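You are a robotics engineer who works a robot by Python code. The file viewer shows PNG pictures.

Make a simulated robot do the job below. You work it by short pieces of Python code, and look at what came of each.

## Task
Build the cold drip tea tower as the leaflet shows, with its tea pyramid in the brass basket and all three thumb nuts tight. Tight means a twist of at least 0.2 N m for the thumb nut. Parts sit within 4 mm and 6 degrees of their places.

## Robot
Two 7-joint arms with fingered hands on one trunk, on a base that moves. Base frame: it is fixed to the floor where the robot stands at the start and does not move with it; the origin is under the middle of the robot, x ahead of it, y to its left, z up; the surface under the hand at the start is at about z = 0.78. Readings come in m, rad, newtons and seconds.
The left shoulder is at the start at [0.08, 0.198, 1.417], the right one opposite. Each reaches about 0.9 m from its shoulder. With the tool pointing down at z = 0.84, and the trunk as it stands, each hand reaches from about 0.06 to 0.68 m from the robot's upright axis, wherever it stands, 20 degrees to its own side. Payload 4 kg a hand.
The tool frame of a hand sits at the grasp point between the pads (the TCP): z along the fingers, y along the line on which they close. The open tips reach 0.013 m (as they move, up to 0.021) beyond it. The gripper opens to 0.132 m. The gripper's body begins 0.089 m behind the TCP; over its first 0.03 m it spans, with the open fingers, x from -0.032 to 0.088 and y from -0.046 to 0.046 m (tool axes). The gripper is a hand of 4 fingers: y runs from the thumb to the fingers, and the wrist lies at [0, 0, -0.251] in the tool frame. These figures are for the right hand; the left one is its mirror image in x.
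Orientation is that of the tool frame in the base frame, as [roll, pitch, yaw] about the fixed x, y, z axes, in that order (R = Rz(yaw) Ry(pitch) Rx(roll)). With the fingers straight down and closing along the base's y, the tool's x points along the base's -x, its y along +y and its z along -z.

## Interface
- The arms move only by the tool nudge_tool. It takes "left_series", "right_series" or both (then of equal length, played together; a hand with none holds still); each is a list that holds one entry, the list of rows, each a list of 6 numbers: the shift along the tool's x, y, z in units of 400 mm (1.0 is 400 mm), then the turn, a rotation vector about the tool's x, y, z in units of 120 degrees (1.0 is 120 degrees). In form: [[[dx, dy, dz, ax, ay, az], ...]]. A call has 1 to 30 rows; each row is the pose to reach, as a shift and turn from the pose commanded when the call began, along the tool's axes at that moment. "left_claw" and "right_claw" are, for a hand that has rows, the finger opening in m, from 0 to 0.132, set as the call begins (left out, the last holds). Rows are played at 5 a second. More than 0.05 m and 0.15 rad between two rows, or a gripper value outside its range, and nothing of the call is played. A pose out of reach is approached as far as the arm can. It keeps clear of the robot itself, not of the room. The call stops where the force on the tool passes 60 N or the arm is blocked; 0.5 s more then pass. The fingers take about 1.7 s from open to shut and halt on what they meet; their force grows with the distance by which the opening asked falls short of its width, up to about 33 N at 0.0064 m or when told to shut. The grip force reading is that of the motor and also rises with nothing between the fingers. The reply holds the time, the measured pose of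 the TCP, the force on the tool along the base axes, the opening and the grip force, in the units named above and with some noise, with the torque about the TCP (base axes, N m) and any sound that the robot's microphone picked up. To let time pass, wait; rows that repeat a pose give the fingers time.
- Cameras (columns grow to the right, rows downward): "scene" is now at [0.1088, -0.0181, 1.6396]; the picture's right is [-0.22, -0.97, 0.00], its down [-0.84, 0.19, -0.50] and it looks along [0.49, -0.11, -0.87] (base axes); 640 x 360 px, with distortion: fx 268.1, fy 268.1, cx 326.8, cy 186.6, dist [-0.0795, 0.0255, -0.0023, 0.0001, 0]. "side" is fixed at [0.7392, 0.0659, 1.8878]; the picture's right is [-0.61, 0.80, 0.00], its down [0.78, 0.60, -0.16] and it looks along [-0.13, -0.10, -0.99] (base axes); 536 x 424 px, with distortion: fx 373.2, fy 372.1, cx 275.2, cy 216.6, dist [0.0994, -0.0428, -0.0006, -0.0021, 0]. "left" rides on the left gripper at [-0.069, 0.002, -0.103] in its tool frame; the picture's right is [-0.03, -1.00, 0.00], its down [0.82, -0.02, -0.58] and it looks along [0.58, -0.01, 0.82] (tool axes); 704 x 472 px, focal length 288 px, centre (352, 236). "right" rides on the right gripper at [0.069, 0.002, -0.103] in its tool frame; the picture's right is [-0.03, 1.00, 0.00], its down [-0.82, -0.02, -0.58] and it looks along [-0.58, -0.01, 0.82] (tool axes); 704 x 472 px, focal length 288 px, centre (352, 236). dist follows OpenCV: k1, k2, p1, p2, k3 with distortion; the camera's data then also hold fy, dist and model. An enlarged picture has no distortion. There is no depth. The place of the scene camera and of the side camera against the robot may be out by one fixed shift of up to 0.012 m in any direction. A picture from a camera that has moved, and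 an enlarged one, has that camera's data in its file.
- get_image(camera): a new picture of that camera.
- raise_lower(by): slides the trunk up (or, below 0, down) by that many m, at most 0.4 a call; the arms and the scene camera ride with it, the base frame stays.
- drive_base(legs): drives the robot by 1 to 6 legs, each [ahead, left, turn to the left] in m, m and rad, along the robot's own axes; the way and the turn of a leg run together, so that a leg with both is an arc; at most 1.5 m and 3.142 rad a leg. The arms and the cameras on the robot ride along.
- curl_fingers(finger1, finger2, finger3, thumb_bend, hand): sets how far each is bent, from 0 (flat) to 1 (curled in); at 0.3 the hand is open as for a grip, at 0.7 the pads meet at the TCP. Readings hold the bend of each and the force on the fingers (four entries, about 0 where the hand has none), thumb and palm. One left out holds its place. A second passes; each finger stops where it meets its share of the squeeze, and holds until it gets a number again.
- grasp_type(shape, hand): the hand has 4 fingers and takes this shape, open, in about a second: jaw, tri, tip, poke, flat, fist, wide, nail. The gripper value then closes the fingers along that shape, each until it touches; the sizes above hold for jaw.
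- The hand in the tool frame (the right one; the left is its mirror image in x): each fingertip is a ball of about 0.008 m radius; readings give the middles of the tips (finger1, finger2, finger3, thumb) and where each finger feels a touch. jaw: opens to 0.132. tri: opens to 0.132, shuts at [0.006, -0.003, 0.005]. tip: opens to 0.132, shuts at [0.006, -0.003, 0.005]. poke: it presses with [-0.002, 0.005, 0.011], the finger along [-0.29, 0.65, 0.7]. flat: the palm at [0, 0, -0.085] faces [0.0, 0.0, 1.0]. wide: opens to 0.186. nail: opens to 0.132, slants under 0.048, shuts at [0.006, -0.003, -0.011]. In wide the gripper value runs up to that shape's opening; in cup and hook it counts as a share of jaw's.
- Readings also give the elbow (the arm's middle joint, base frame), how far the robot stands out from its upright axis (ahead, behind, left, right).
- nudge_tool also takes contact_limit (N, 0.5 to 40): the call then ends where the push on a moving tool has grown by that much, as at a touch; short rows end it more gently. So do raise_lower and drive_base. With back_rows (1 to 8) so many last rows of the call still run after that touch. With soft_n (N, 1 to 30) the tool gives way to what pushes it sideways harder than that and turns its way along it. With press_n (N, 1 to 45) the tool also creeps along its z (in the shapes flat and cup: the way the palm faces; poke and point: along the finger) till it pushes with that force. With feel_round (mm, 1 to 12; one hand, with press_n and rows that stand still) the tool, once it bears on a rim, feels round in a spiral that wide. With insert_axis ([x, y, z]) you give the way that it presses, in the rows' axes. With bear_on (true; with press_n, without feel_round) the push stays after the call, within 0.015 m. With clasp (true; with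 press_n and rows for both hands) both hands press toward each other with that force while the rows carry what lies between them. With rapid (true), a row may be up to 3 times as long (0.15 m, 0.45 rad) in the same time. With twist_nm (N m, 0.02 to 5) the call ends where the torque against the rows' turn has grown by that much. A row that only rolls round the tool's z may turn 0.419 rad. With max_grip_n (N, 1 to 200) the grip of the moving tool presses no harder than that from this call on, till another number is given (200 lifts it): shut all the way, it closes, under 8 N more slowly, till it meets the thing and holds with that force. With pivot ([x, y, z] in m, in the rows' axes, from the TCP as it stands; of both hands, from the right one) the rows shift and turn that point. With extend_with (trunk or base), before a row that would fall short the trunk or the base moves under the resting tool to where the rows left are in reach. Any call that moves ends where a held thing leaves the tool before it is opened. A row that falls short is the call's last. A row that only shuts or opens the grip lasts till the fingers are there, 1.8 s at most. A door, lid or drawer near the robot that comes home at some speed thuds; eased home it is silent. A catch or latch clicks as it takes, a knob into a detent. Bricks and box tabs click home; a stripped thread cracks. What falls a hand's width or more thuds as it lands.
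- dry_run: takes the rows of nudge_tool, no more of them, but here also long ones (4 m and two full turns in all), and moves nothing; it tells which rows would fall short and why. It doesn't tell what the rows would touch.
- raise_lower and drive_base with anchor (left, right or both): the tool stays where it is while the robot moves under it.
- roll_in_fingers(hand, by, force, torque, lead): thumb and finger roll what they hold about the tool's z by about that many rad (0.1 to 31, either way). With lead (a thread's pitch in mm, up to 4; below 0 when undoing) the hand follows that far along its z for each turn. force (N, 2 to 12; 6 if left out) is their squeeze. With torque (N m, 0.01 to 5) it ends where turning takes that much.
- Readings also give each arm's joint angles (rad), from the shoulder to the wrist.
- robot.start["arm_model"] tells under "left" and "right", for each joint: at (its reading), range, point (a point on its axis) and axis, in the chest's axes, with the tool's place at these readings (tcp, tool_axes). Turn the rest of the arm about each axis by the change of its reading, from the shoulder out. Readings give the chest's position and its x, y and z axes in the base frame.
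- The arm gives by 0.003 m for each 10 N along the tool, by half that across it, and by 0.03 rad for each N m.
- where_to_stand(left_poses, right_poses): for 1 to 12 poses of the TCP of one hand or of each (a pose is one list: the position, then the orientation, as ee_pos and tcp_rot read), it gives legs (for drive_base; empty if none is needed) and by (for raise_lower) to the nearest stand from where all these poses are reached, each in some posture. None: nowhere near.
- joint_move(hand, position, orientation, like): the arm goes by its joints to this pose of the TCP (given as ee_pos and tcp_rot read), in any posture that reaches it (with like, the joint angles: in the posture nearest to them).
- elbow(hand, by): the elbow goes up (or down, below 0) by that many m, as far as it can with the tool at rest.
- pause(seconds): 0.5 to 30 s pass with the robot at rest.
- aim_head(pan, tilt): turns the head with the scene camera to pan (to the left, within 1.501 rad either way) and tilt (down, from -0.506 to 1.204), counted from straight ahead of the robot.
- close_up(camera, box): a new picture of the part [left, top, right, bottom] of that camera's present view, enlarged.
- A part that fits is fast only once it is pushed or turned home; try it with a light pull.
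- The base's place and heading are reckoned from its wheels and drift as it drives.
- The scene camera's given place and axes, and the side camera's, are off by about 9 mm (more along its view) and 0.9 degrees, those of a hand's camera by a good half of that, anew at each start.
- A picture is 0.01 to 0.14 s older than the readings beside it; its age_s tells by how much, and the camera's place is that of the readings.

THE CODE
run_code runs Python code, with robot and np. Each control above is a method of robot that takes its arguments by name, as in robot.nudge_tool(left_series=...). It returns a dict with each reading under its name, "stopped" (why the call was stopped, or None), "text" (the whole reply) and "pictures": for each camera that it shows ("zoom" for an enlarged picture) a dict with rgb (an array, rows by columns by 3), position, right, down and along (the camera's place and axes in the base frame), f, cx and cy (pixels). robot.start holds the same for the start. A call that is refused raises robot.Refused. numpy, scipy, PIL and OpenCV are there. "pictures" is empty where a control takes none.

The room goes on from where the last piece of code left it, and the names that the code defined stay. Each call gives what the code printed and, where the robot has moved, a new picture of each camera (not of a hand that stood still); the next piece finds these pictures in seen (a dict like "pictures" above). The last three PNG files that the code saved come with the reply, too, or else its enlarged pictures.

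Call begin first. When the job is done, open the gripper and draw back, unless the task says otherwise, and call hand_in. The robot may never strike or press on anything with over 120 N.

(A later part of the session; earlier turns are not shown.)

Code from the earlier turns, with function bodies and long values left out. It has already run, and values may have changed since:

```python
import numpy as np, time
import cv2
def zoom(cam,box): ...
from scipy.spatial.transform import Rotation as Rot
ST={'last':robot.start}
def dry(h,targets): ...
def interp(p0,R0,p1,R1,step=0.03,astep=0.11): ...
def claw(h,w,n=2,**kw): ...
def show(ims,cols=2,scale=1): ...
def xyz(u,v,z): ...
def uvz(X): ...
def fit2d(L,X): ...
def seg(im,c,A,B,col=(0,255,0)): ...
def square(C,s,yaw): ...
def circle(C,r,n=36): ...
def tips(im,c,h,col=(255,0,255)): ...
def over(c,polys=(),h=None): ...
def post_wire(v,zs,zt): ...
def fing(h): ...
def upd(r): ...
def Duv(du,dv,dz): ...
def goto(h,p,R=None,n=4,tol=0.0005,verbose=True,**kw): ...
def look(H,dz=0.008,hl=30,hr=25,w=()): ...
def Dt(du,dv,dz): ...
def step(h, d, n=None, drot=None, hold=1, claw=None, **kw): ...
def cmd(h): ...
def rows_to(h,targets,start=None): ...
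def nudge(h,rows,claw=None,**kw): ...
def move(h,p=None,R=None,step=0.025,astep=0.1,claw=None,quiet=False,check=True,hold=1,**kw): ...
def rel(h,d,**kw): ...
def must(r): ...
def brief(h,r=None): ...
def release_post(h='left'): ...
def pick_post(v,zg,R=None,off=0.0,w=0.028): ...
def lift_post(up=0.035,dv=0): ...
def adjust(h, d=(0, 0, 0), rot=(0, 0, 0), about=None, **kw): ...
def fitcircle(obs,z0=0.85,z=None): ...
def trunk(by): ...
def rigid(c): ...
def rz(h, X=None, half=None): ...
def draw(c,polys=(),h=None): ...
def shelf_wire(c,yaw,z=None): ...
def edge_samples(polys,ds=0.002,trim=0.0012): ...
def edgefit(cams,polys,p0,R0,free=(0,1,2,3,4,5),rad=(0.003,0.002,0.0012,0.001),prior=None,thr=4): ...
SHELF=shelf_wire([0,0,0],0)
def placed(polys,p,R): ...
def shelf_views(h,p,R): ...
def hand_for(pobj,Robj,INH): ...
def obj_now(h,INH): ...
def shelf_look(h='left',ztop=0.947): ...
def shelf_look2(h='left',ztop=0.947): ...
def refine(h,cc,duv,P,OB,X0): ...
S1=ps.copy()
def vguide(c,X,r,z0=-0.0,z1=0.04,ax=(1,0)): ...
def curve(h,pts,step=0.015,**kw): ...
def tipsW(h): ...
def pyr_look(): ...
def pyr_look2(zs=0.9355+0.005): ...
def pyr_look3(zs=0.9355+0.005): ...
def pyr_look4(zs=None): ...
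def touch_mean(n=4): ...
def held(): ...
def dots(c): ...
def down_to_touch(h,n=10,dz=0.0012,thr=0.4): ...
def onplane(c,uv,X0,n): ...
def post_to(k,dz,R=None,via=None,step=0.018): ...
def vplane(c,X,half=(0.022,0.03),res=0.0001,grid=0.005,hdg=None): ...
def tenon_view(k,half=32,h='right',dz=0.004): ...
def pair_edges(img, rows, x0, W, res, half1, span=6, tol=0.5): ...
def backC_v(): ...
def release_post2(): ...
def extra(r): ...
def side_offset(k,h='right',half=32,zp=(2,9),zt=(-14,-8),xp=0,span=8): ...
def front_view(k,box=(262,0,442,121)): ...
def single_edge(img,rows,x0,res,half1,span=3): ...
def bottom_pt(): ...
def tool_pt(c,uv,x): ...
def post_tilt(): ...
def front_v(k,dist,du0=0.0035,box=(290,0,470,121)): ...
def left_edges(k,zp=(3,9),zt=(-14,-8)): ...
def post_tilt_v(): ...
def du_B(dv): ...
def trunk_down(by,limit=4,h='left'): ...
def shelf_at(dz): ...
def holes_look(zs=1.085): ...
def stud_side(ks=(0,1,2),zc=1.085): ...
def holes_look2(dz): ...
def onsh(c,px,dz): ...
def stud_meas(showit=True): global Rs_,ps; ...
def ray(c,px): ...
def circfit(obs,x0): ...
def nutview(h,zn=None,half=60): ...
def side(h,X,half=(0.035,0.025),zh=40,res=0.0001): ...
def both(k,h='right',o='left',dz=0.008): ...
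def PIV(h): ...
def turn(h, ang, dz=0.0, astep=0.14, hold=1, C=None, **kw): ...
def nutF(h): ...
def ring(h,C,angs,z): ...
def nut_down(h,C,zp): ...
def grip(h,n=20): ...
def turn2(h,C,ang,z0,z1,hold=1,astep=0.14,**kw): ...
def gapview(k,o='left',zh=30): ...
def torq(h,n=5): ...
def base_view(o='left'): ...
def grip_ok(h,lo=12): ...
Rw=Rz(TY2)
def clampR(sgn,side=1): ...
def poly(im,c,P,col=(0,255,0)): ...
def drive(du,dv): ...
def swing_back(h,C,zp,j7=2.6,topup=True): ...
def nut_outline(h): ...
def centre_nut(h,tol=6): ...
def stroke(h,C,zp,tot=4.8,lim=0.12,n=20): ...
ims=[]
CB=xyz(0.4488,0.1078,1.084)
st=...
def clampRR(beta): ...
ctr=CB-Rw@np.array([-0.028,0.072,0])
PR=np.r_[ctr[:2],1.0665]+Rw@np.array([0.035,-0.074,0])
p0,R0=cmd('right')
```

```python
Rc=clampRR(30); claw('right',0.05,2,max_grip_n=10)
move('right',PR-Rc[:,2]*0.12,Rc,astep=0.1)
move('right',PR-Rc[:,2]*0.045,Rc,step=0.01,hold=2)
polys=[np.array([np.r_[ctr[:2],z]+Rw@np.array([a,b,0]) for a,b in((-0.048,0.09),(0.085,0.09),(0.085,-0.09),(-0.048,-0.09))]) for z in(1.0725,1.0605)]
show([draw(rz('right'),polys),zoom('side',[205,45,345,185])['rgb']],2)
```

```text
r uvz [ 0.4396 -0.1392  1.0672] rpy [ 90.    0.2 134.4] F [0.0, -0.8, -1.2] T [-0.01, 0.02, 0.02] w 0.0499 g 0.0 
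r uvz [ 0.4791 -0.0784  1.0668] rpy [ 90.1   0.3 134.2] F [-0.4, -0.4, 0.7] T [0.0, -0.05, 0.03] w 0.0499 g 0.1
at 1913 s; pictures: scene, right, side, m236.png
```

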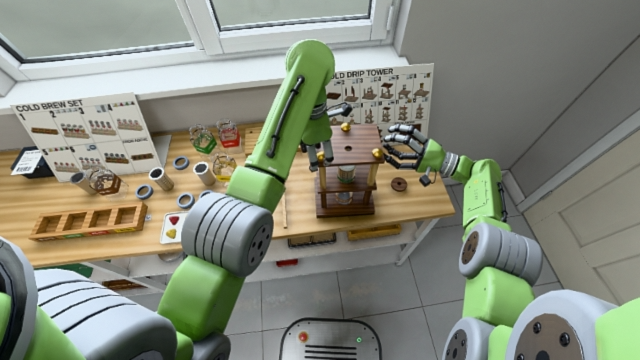

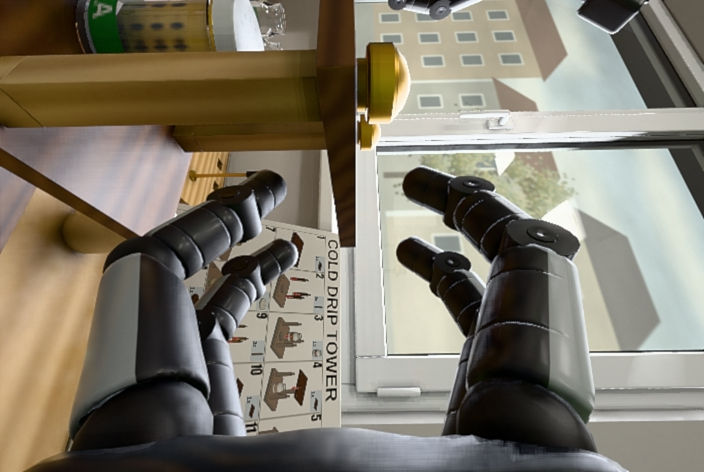

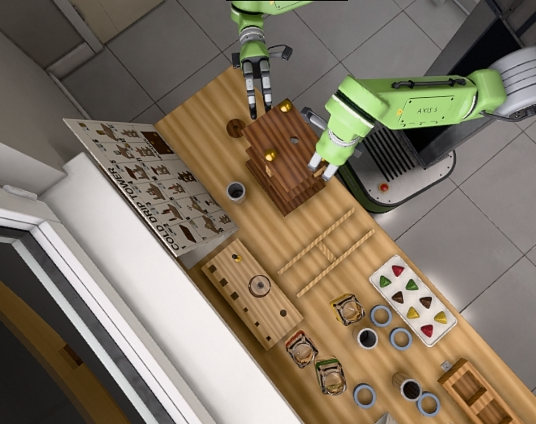

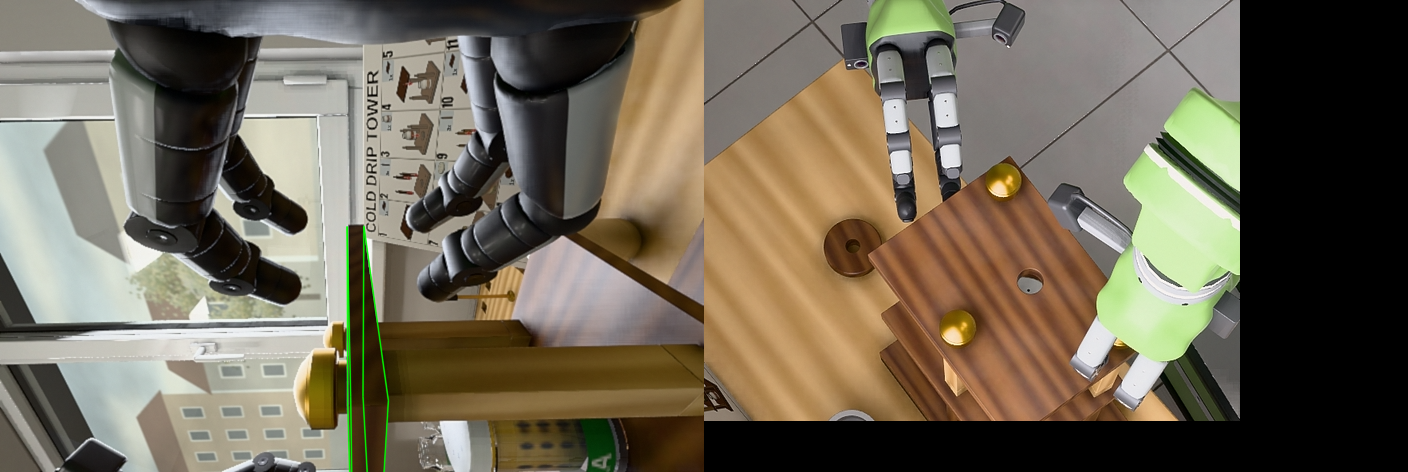

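```python
r=move('right',PR,Rc,step=0.006,hold=2,check=False,contact_limit=3)
claw('right',0.0,8,max_grip_n=10); upd(robot.pause(seconds=0.6)); brief('right'); fing('right')
ff=ST['last']['right_finger forces']
if min(ff[0],ff[1],ff[2],ff[4])>4:
    claw('right',0.0,4,max_grip_n=28); r=upd(robot.pause(seconds=0.6)); fing('right'); print(r['right_mean force'])
nut_down('left',CB,1.0855)
x,y,w,im=nut_outline('left'); print(x,y,w); show([im,zoom('side',[205,45,345,185])['rgb']],2)
```

```text
r uvz [ 0.5034 -0.0385  1.0664] rpy [ 90.1   0.3 134.2] F [0.8, -0.4, -0.2] T [0.01, -0.01, 0.01] w 0.0499 g 0.1 
r uvz [ 0.5036 -0.0384  1.0667] rpy [ 90.    0.3 134.2] F [0.0, -0.6, 2.1] T [0.05, 0.02, -0.04] w 0.0092 g 10.0 
   w 0.0092 g 10.0 ff [8.1, 8.8, 7.6, 0.1, 7.2, 0.1] tips [[0.0178, 0.0099, 0.0041], [-0.0182, 0.0099, 0.0037], [-0.0183, -0.011, 0.0046], [0.0179, -0.0096, 0.0039]] [('right_touch', [[0.0183, 0.0052, 0.0046], [-0.0184, 0.0048, 0.0045], [-0.0177, -0.0068, 0.0042], [0.0177, -0.0069, 0.0045]])]
   w 0.0084 g 27.7 ff [23.6, 25.6, 23.5, 0.1, 24.4, 0.0] tips [[0.0182, 0.0097, 0.0038], [-0.0175, 0.0092, 0.0036], [-0.0177, -0.0107, 0.0045], [0.018, -0.0087, 0.0041]] [('right_touch', [[0.0182, 0.0055, 0.0042], [-0.0181, 0.005, 0.0045], [-0.0185, -0.0069, 0.0029], [0.0181, -0.0052, 0.0043]])]
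[0.42, 0.22, 1.83]
353.5 152 203
at 1921 s; pictures: scene, right, left, side, m237.png
```

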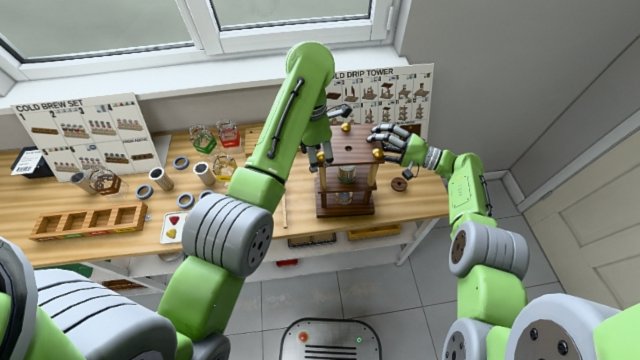

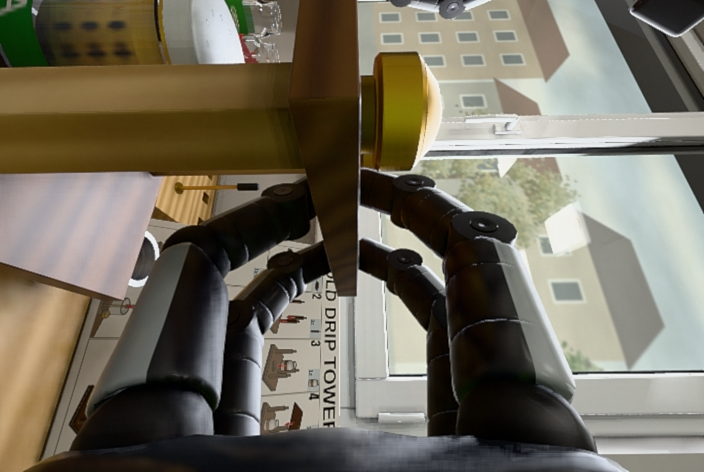

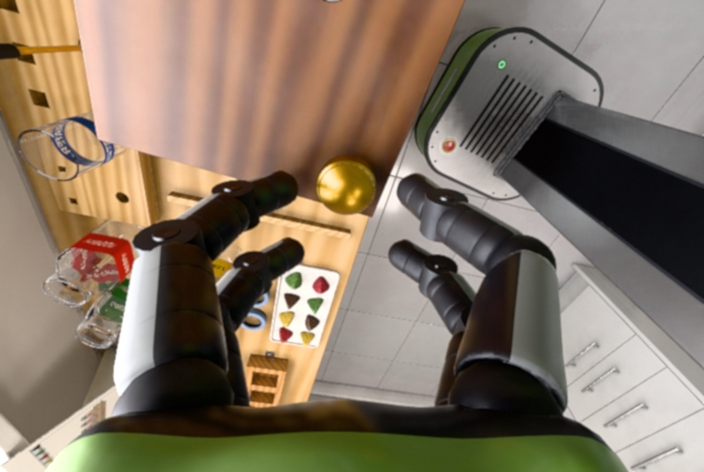

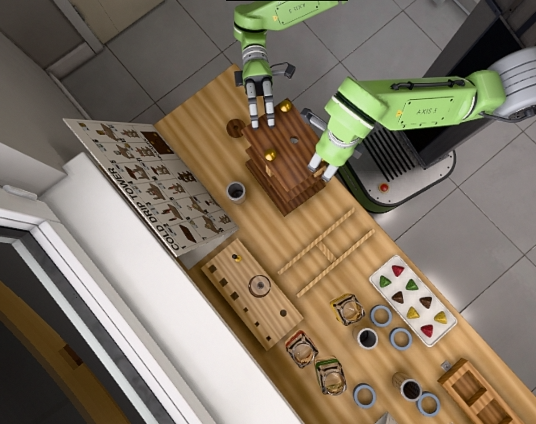

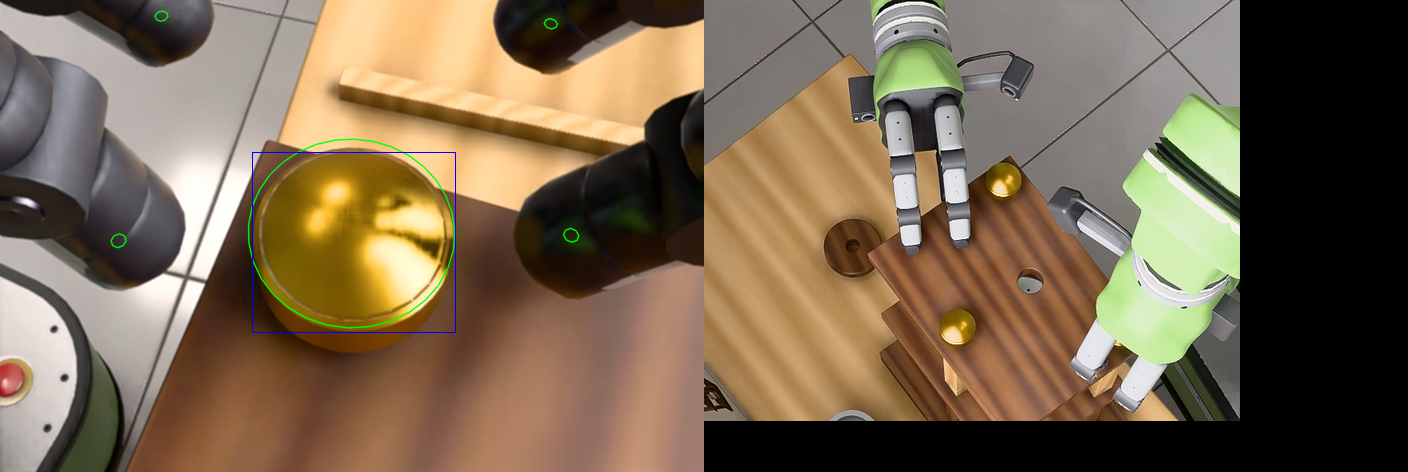

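```python
def firm_grip(h):
    down_to_touch(h,n=9,dz=0.001)
    rel(h,[0,0,0.0008],step=0.002,check=False,quiet=True)
    x,y,w,im=nut_outline(h); print('outline',x,y,w,ST['last'][h+'_finger forces']); return x,y,w,im
x,y,w,im=firm_grip('left')
ims=[im]
if abs(x-356)<14 and abs(y-143)<11:
    claw('left',0.0,8,max_grip_n=28); upd(robot.pause(seconds=0.8)); brief('left'); fing('left')
    if grip_ok('left',16):
        p,R=cmd('left'); Cn=p+R@PIV('left'); t0=torq('left',3)
        for i in range(6):
            r=turn2('left',Cn,0.6,Cn[2],Cn[2],astep=0.06,twist_nm=0.12); print(r['stopped']); t=torq('left',2)
            if r['stopped'] or t>0.1 or not grip_ok('left',16): break
    ims.append(nutview('left',half=70)[1])
show(ims,2)
```

```text
touch at [0.4441 0.1255 1.0868] cmd [0.4438 0.1253 1.0855] [2.5, 0.0, 0.0, 0.0, 0.0, 0.0] [[-0.0201, 0.0291, 0.0142], None, None, None]
outline 347.0 128 206 [1.8, 0.1, 0.1, 0.1, 0.0, 0.0]
at 1925 s; pictures: scene, left, side, m238.png
```

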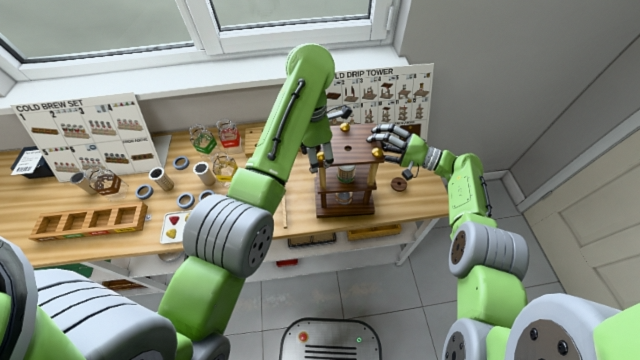

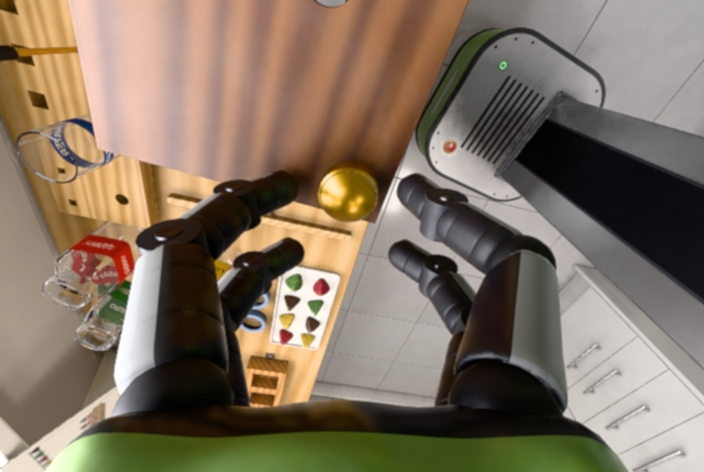

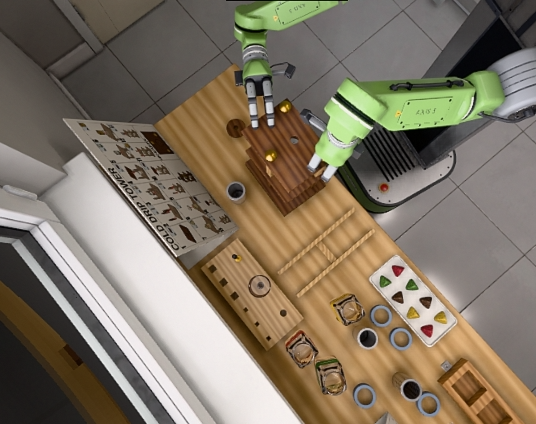

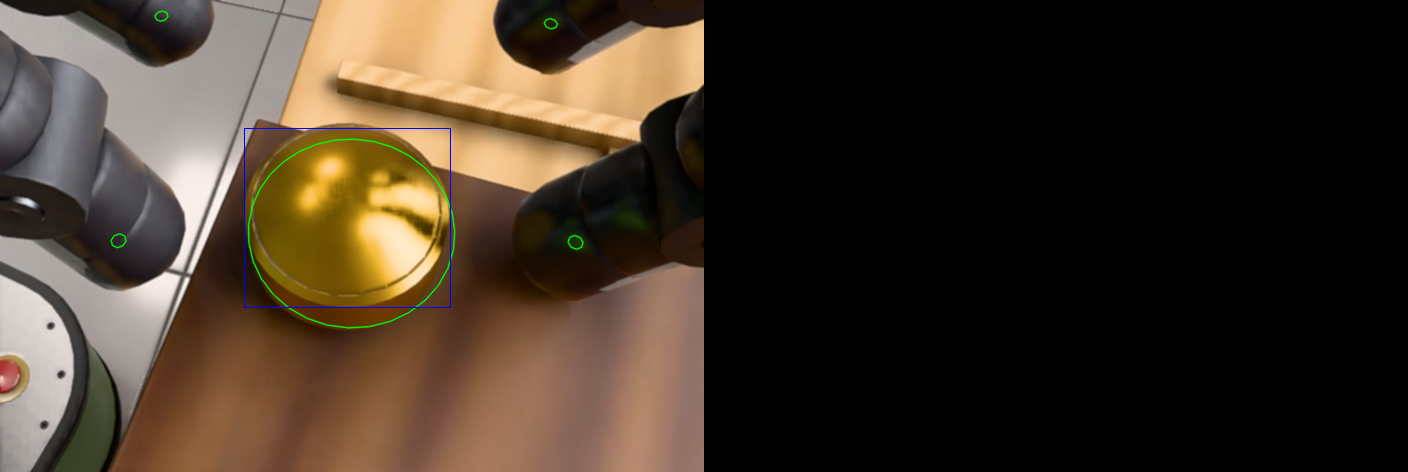

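```python
rel('left',[0,0,0.001],step=0.002,check=False,quiet=True)
ok,im=centre_nut('left'); ims=[im]; brief('left'); fing('left')
def tighten_run(h,n=6):
    claw(h,0.0,8,max_grip_n=28); upd(robot.pause(seconds=0.8)); brief(h); fing(h)
    if not grip_ok(h,16): print('BAD GRIP'); return None
    p,R=cmd(h); Cn=p+R@PIV(h); t0=torq(h,3)
    for i in range(n):
        r=turn2(h,Cn,0.6,Cn[2],Cn[2],astep=0.06,twist_nm=0.12); print(r['stopped']); t=torq(h,2)
        if r['stopped'] or t>0.1 or not grip_ok(h,16): break
    return Cn
if ok and max(ST['last']['left_finger forces'])<1.2:
    Cn=tighten_run('left'); ims.append(nutview('left',half=70)[1])
show(ims,2)
```

```text
outline 342.0 128 206
   outline 358.0 142 208
l uvz [0.4412 0.1266 1.0873] rpy [179.7  -0.2  90.5] F [0.5, -0.3, -0.1] T [-0.01, -0.04, 0.0] w 0.0443 g 0.0 
   w 0.0443 g 0.0 ff [0.5, 0.0, 0.1, 0.0, 0.0, 0.0] tips [[-0.0173, 0.0295, 0.0052], [0.0182, 0.0302, 0.0049], [0.0181, -0.03, 0.0049], [-0.0196, -0.031, 0.0053]] [('left_touch', [[-0.0214, 0.0301, 0.0153], None, None, None])]
l uvz [0.441  0.1271 1.0853] rpy [180.    0.   90.6] F [0.3, -0.6, 0.2] T [0.06, -0.01, 0.04] w 0.0161 g 28.0 
   w 0.0161 g 28.0 ff [24.7, 0.0, 0.1, 0.1, 24.2, 0.0] tips [[-0.018, 0.0172, 0.0039], [0.0177, 0.0044, 0.0026], [0.0189, -0.0047, 0.0029], [-0.0181, -0.0173, 0.0037]] [('left_touch', [[-0.0182, 0.0127, 0.0034], None, None, [-0.0183, -0.0134, 0.0044]])]
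  twist about nut -0.017 F [0.38 0.35 0.03] T [ 0.067 -0.003 -0.01 ] ff [24.9, 0.0, 0.0, 0.1, 24.7, 0.0] j7 1.634 pinch [0.4458 0.1097 1.0803]
None
  twist about nut 0.020 F [ 0.69  0.56 -0.9 ] T [ 0.11  -0.025  0.025] ff [25.1, 0.0, 0.0, 0.0, 24.8, 0.0] j7 1.08 pinch [0.4465 0.1091 1.0831]
None
  twist about nut 0.009 F [ 1.27 -2.22 -0.65] T [ 0.005 -0.07   0.055] ff [26.5, 0.0, 0.1, 0.1, 23.8, 0.0] j7 0.529 pinch [0.4465 0.1084 1.0814]
None
  twist about nut 0.023 F [ 1.07 -3.38 -0.11] T [-0.035 -0.055  0.08 ] ff [26.8, 0.0, 0.0, 0.0, 23.7, 0.0] j7 -0.023 pinch [0.447  0.1089 1.082 ]
None
  twist about nut 0.037 F [ 0.64 -3.53 -0.1 ] T [-0.06  -0.045  0.075] ff [26.4, 0.1, 0.1, 0.0, 24.2, 0.0] j7 -0.613 pinch [0.4472 0.1081 1.0813]
None
  twist about nut 0.031 F [-0.07 -3.49 -1.06] T [-0.06  -0.015  0.045] ff [25.7, 0.0, 0.1, 0.0, 24.8, 0.0] j7 -1.169 pinch [0.4475 0.1088 1.0818]
None
  twist about nut 0.053 F [-0.9  -0.48 -0.21] T [-0.085  0.02   0.065] ff [26.1, 0.0, 0.0, 0.1, 25.5, 0.0] j7 -1.759 pinch [0.4472 0.1092 1.0827]
at 1954 s; pictures: scene, left, side, m239.png
```

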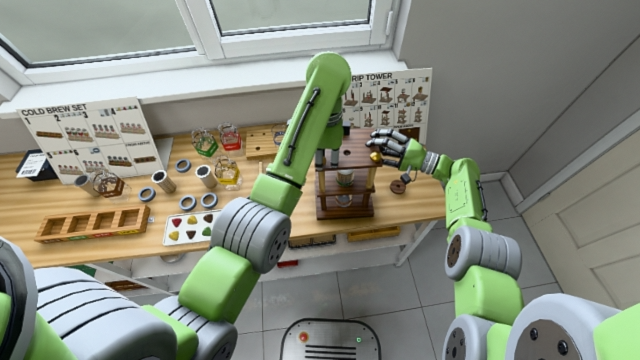

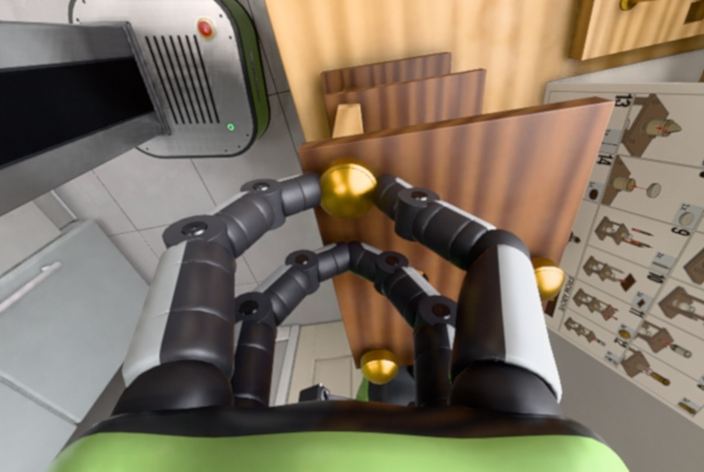

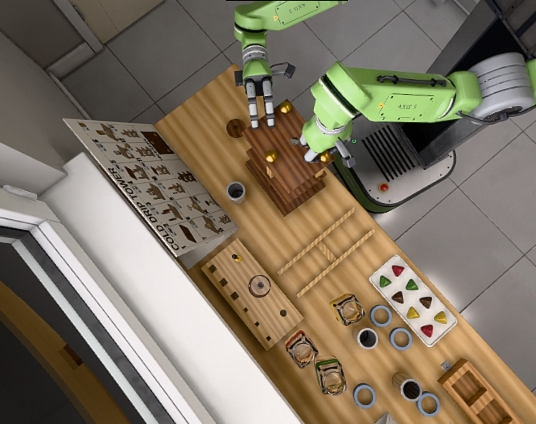

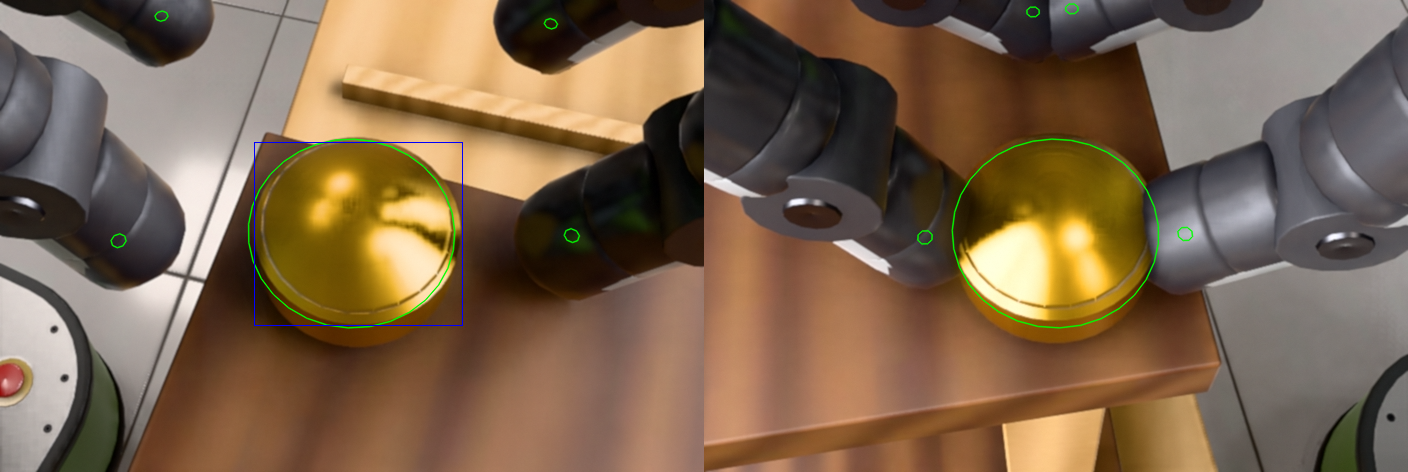

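```python
CB=Cn.copy()
swing_back('left',CB,1.0845,1.2,topup=False); brief('right')
down_to_touch('left',n=9,dz=0.001)
rel('left',[0,0,0.0012],step=0.002,check=False,quiet=True)
ok,im=centre_nut('left'); ims=[im]; brief('left'); fing('left')
if ok and max(ST['last']['left_finger forces'])<1.2:
    Cn=tighten_run('left',2); ims.append(nutview('left',half=70)[1])
show(ims,2)
```

```text
r uvz [ 0.5002 -0.0408  1.0659] rpy [ 90.    0.2 134.2] F [-0.2, 0.1, 0.1] T [-0.01, 0.0, -0.01] w 0.0 g 28.2 
touch at [0.4463 0.1279 1.0947] cmd [0.4494 0.1272 1.0885] [15.2, 0.1, 0.0, 0.0, 0.0, 0.0] [[-0.0182, 0.0347, 0.0097], None, None, None]
   outline 460.5 221 79
bad outline
l uvz [0.4462 0.1282 1.0955] rpy [179.5   0.2  66.9] F [-8.6, 4.3, 12.0] T [-0.29, -0.22, -0.12] w 0.0448 g 0.0 
   w 0.0448 g 0.0 ff [15.2, 0.1, 0.0, 0.0, 0.1, 0.0] tips [[-0.018, 0.0297, 0.0057], [0.0174, 0.0305, 0.0053], [0.0183, -0.0299, 0.0045], [-0.0192, -0.0306, 0.0052]] [('left_touch', [[-0.0175, 0.036, 0.0091], None, None, None])]
at 1965 s; pictures: scene, right, left, side, m240.png
```

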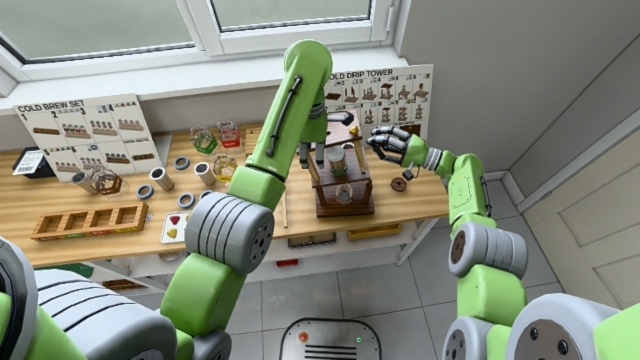

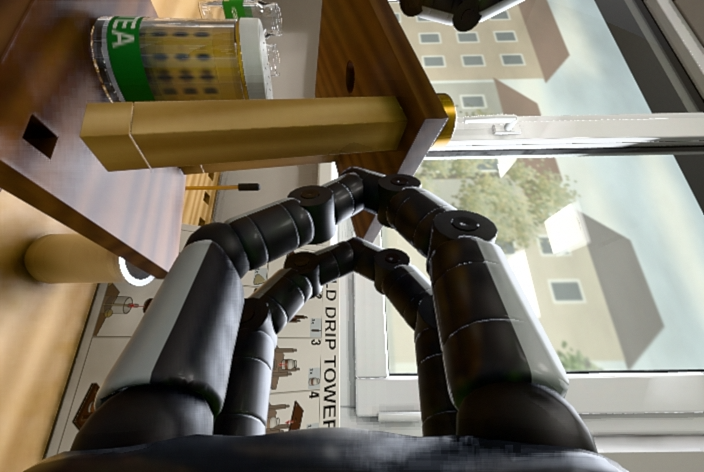

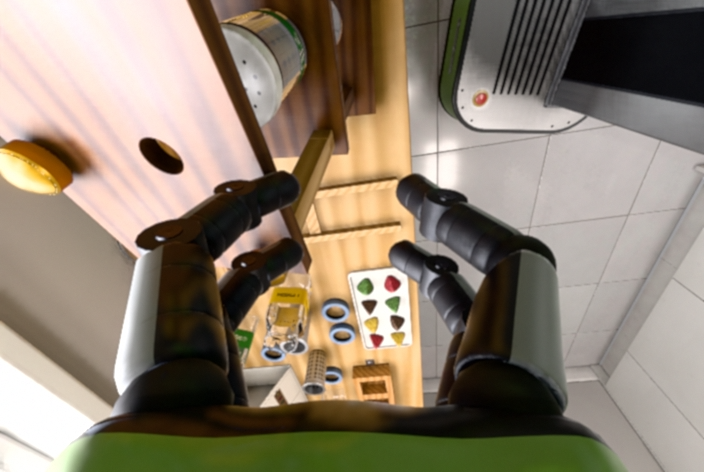

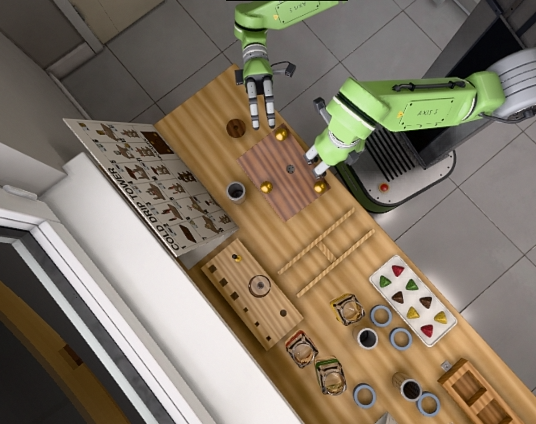

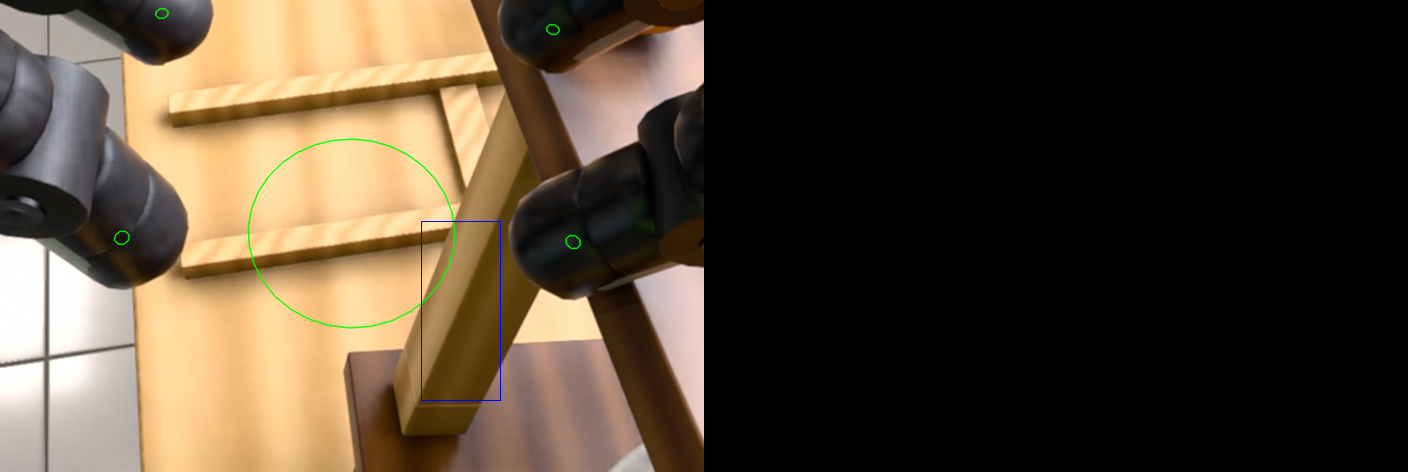

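```python
cS=zoom('side',[205,85,355,235]); cH=zoom('scene',[290,100,410,230]); cR=rz('right'); cL=rz('left')
r=upd(robot.pause(seconds=1)); print(r['left_mean force'],r['right_mean force'],r['chest position']); fing('left'); fing('right')
show([cv2.resize(cS['rgb'],None,fx=1.3,fy=1.3),cv2.resize(cH['rgb'],None,fx=1.1,fy=1.1),np.rot90(cR['rgb'],-1).copy(),cL['rgb']],2)
```

```text
[-8.93, 4.68, 11.94] [0.05, -0.03, 0.24] [-0.0482, 0.1766, 1.4072]
   w 0.0455 g 0.1 ff [15.3, 0.0, 0.0, 0.1, 0.0, 0.0] tips [[-0.0184, 0.0312, 0.0064], [0.0174, 0.0305, 0.0053], [0.0183, -0.0299, 0.0045], [-0.0192, -0.0306, 0.0052]] [('left_touch', [[-0.0164, 0.0366, 0.0098], None, None, None])]
   w 0.0 g 27.5 ff [0.0, 0.0, 0.1, 0.1, 0.0, 0.0] tips [[0.018, 0.0037, 0.0047], [-0.0183, 0.0045, 0.005], [-0.0177, -0.0003, 0.0019], [0.0177, 0.0029, -0.0008]] []
at 1966 s; pictures: scene, side, m241.png
```

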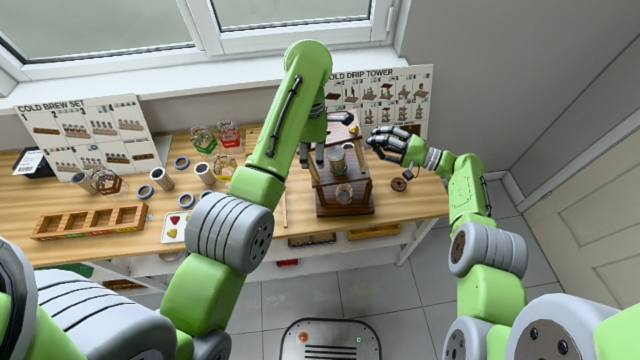

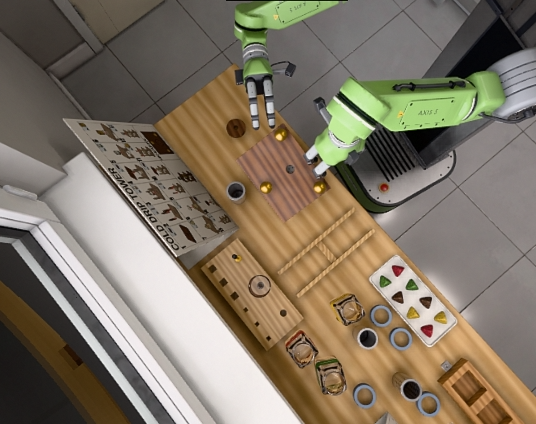

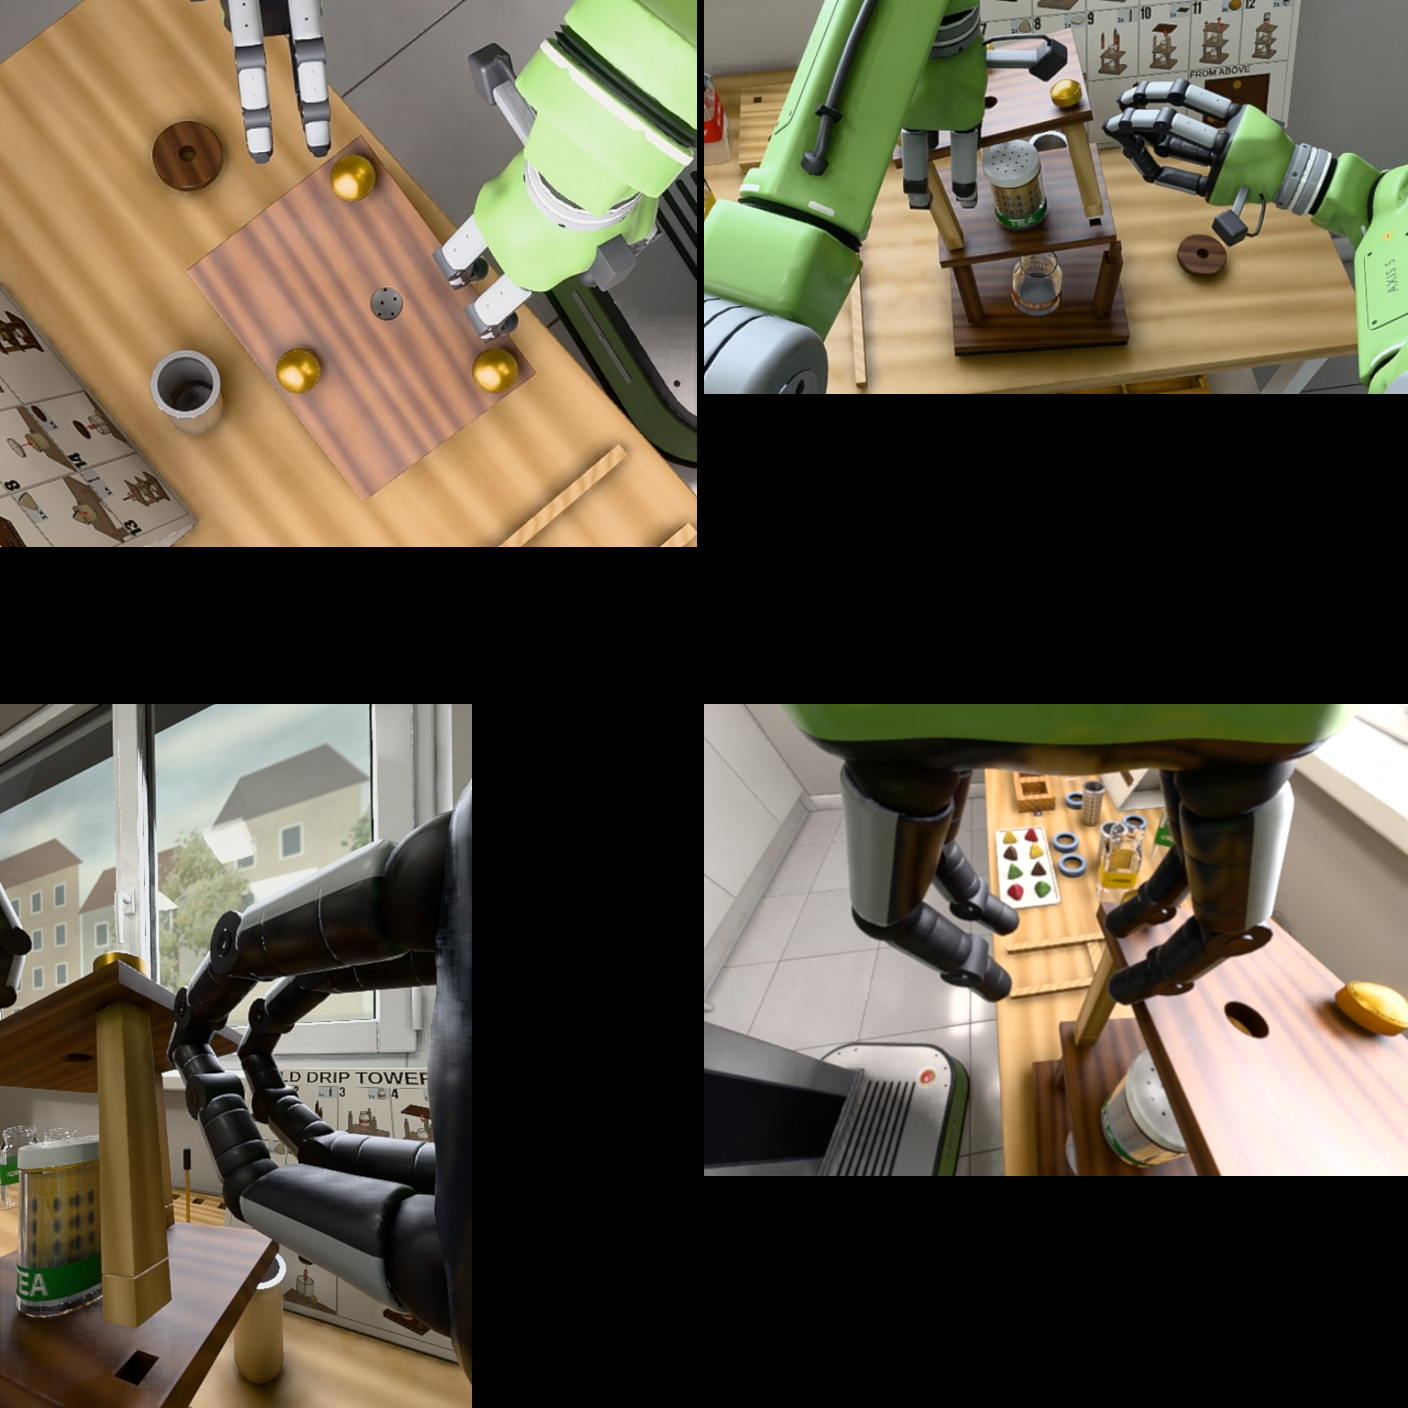

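```python
def zr(box): 
    q=dict(zoom('right',box)); q['hand']='right'; return rigid(q)
cR1=zr([0,0,330,221]); cR2=zr([0,90,300,291]); cR3=zr([280,0,500,148])
cH1=zoom('scene',[305,150,385,225]); cH2=zoom('scene',[300,105,380,180])
show([np.rot90(c['rgb'],1).copy() for c in (cR1,cR2,cR3)],3); show([cv2.resize(c['rgb'],None,fx=1.8,fy=1.8,interpolation=cv2.INTER_CUBIC) for c in(cH1,cH2)],2)
```

```text
at 1966 s; pictures: m242.png
```

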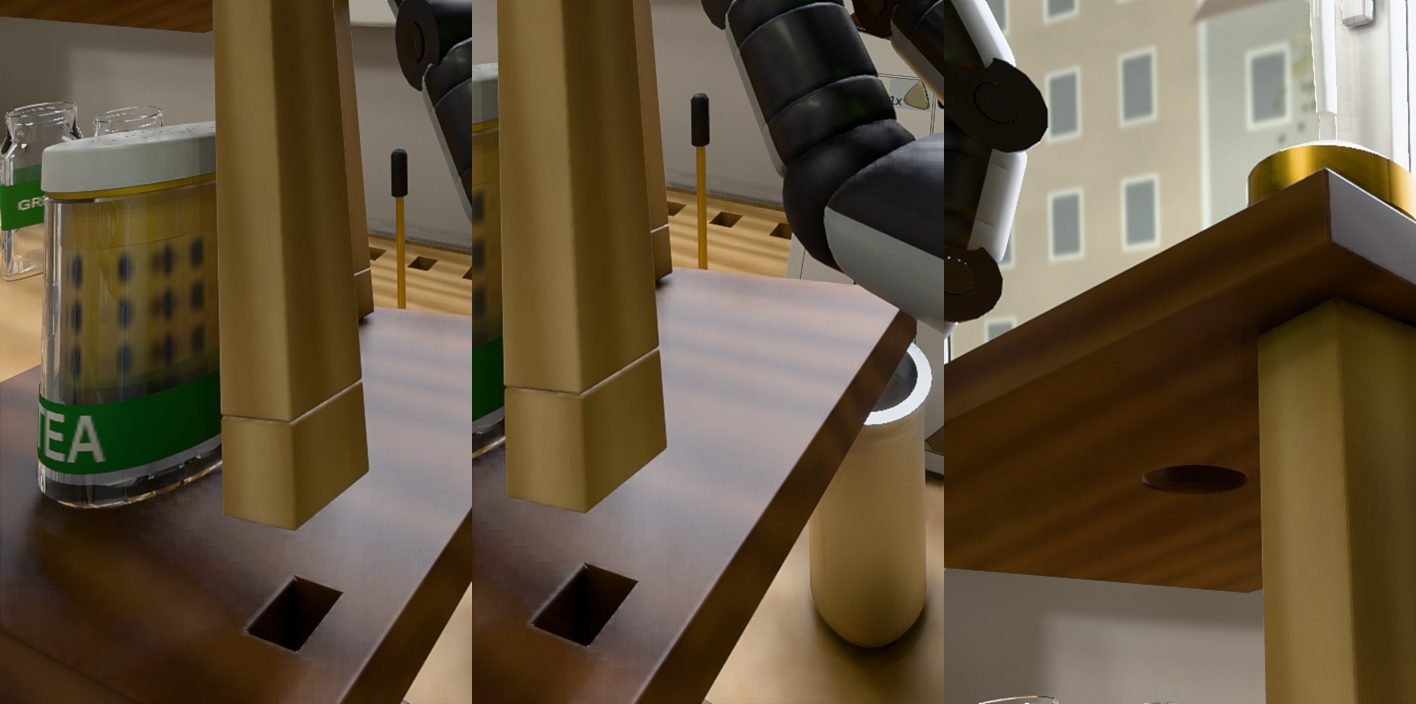

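```python
print(cH1['rgb'].shape)
show([cv2.resize(cH1['rgb'],None,fx=3,fy=3,interpolation=cv2.INTER_CUBIC)],1); show([cv2.resize(cH2['rgb'],None,fx=3,fy=3,interpolation=cv2.INTER_CUBIC)],1)
print(SHELF if len(str(SHELF))<1500 else [np.array(s).shape for s in SHELF]); print(S1)
```

```text
(358, 640, 3)
[(4, 3), (36, 3), (4, 3), (4, 3), (4, 3)]
[ 0.469 -0.068  0.935]
at 1966 s; pictures: m244.png, m245.png
```

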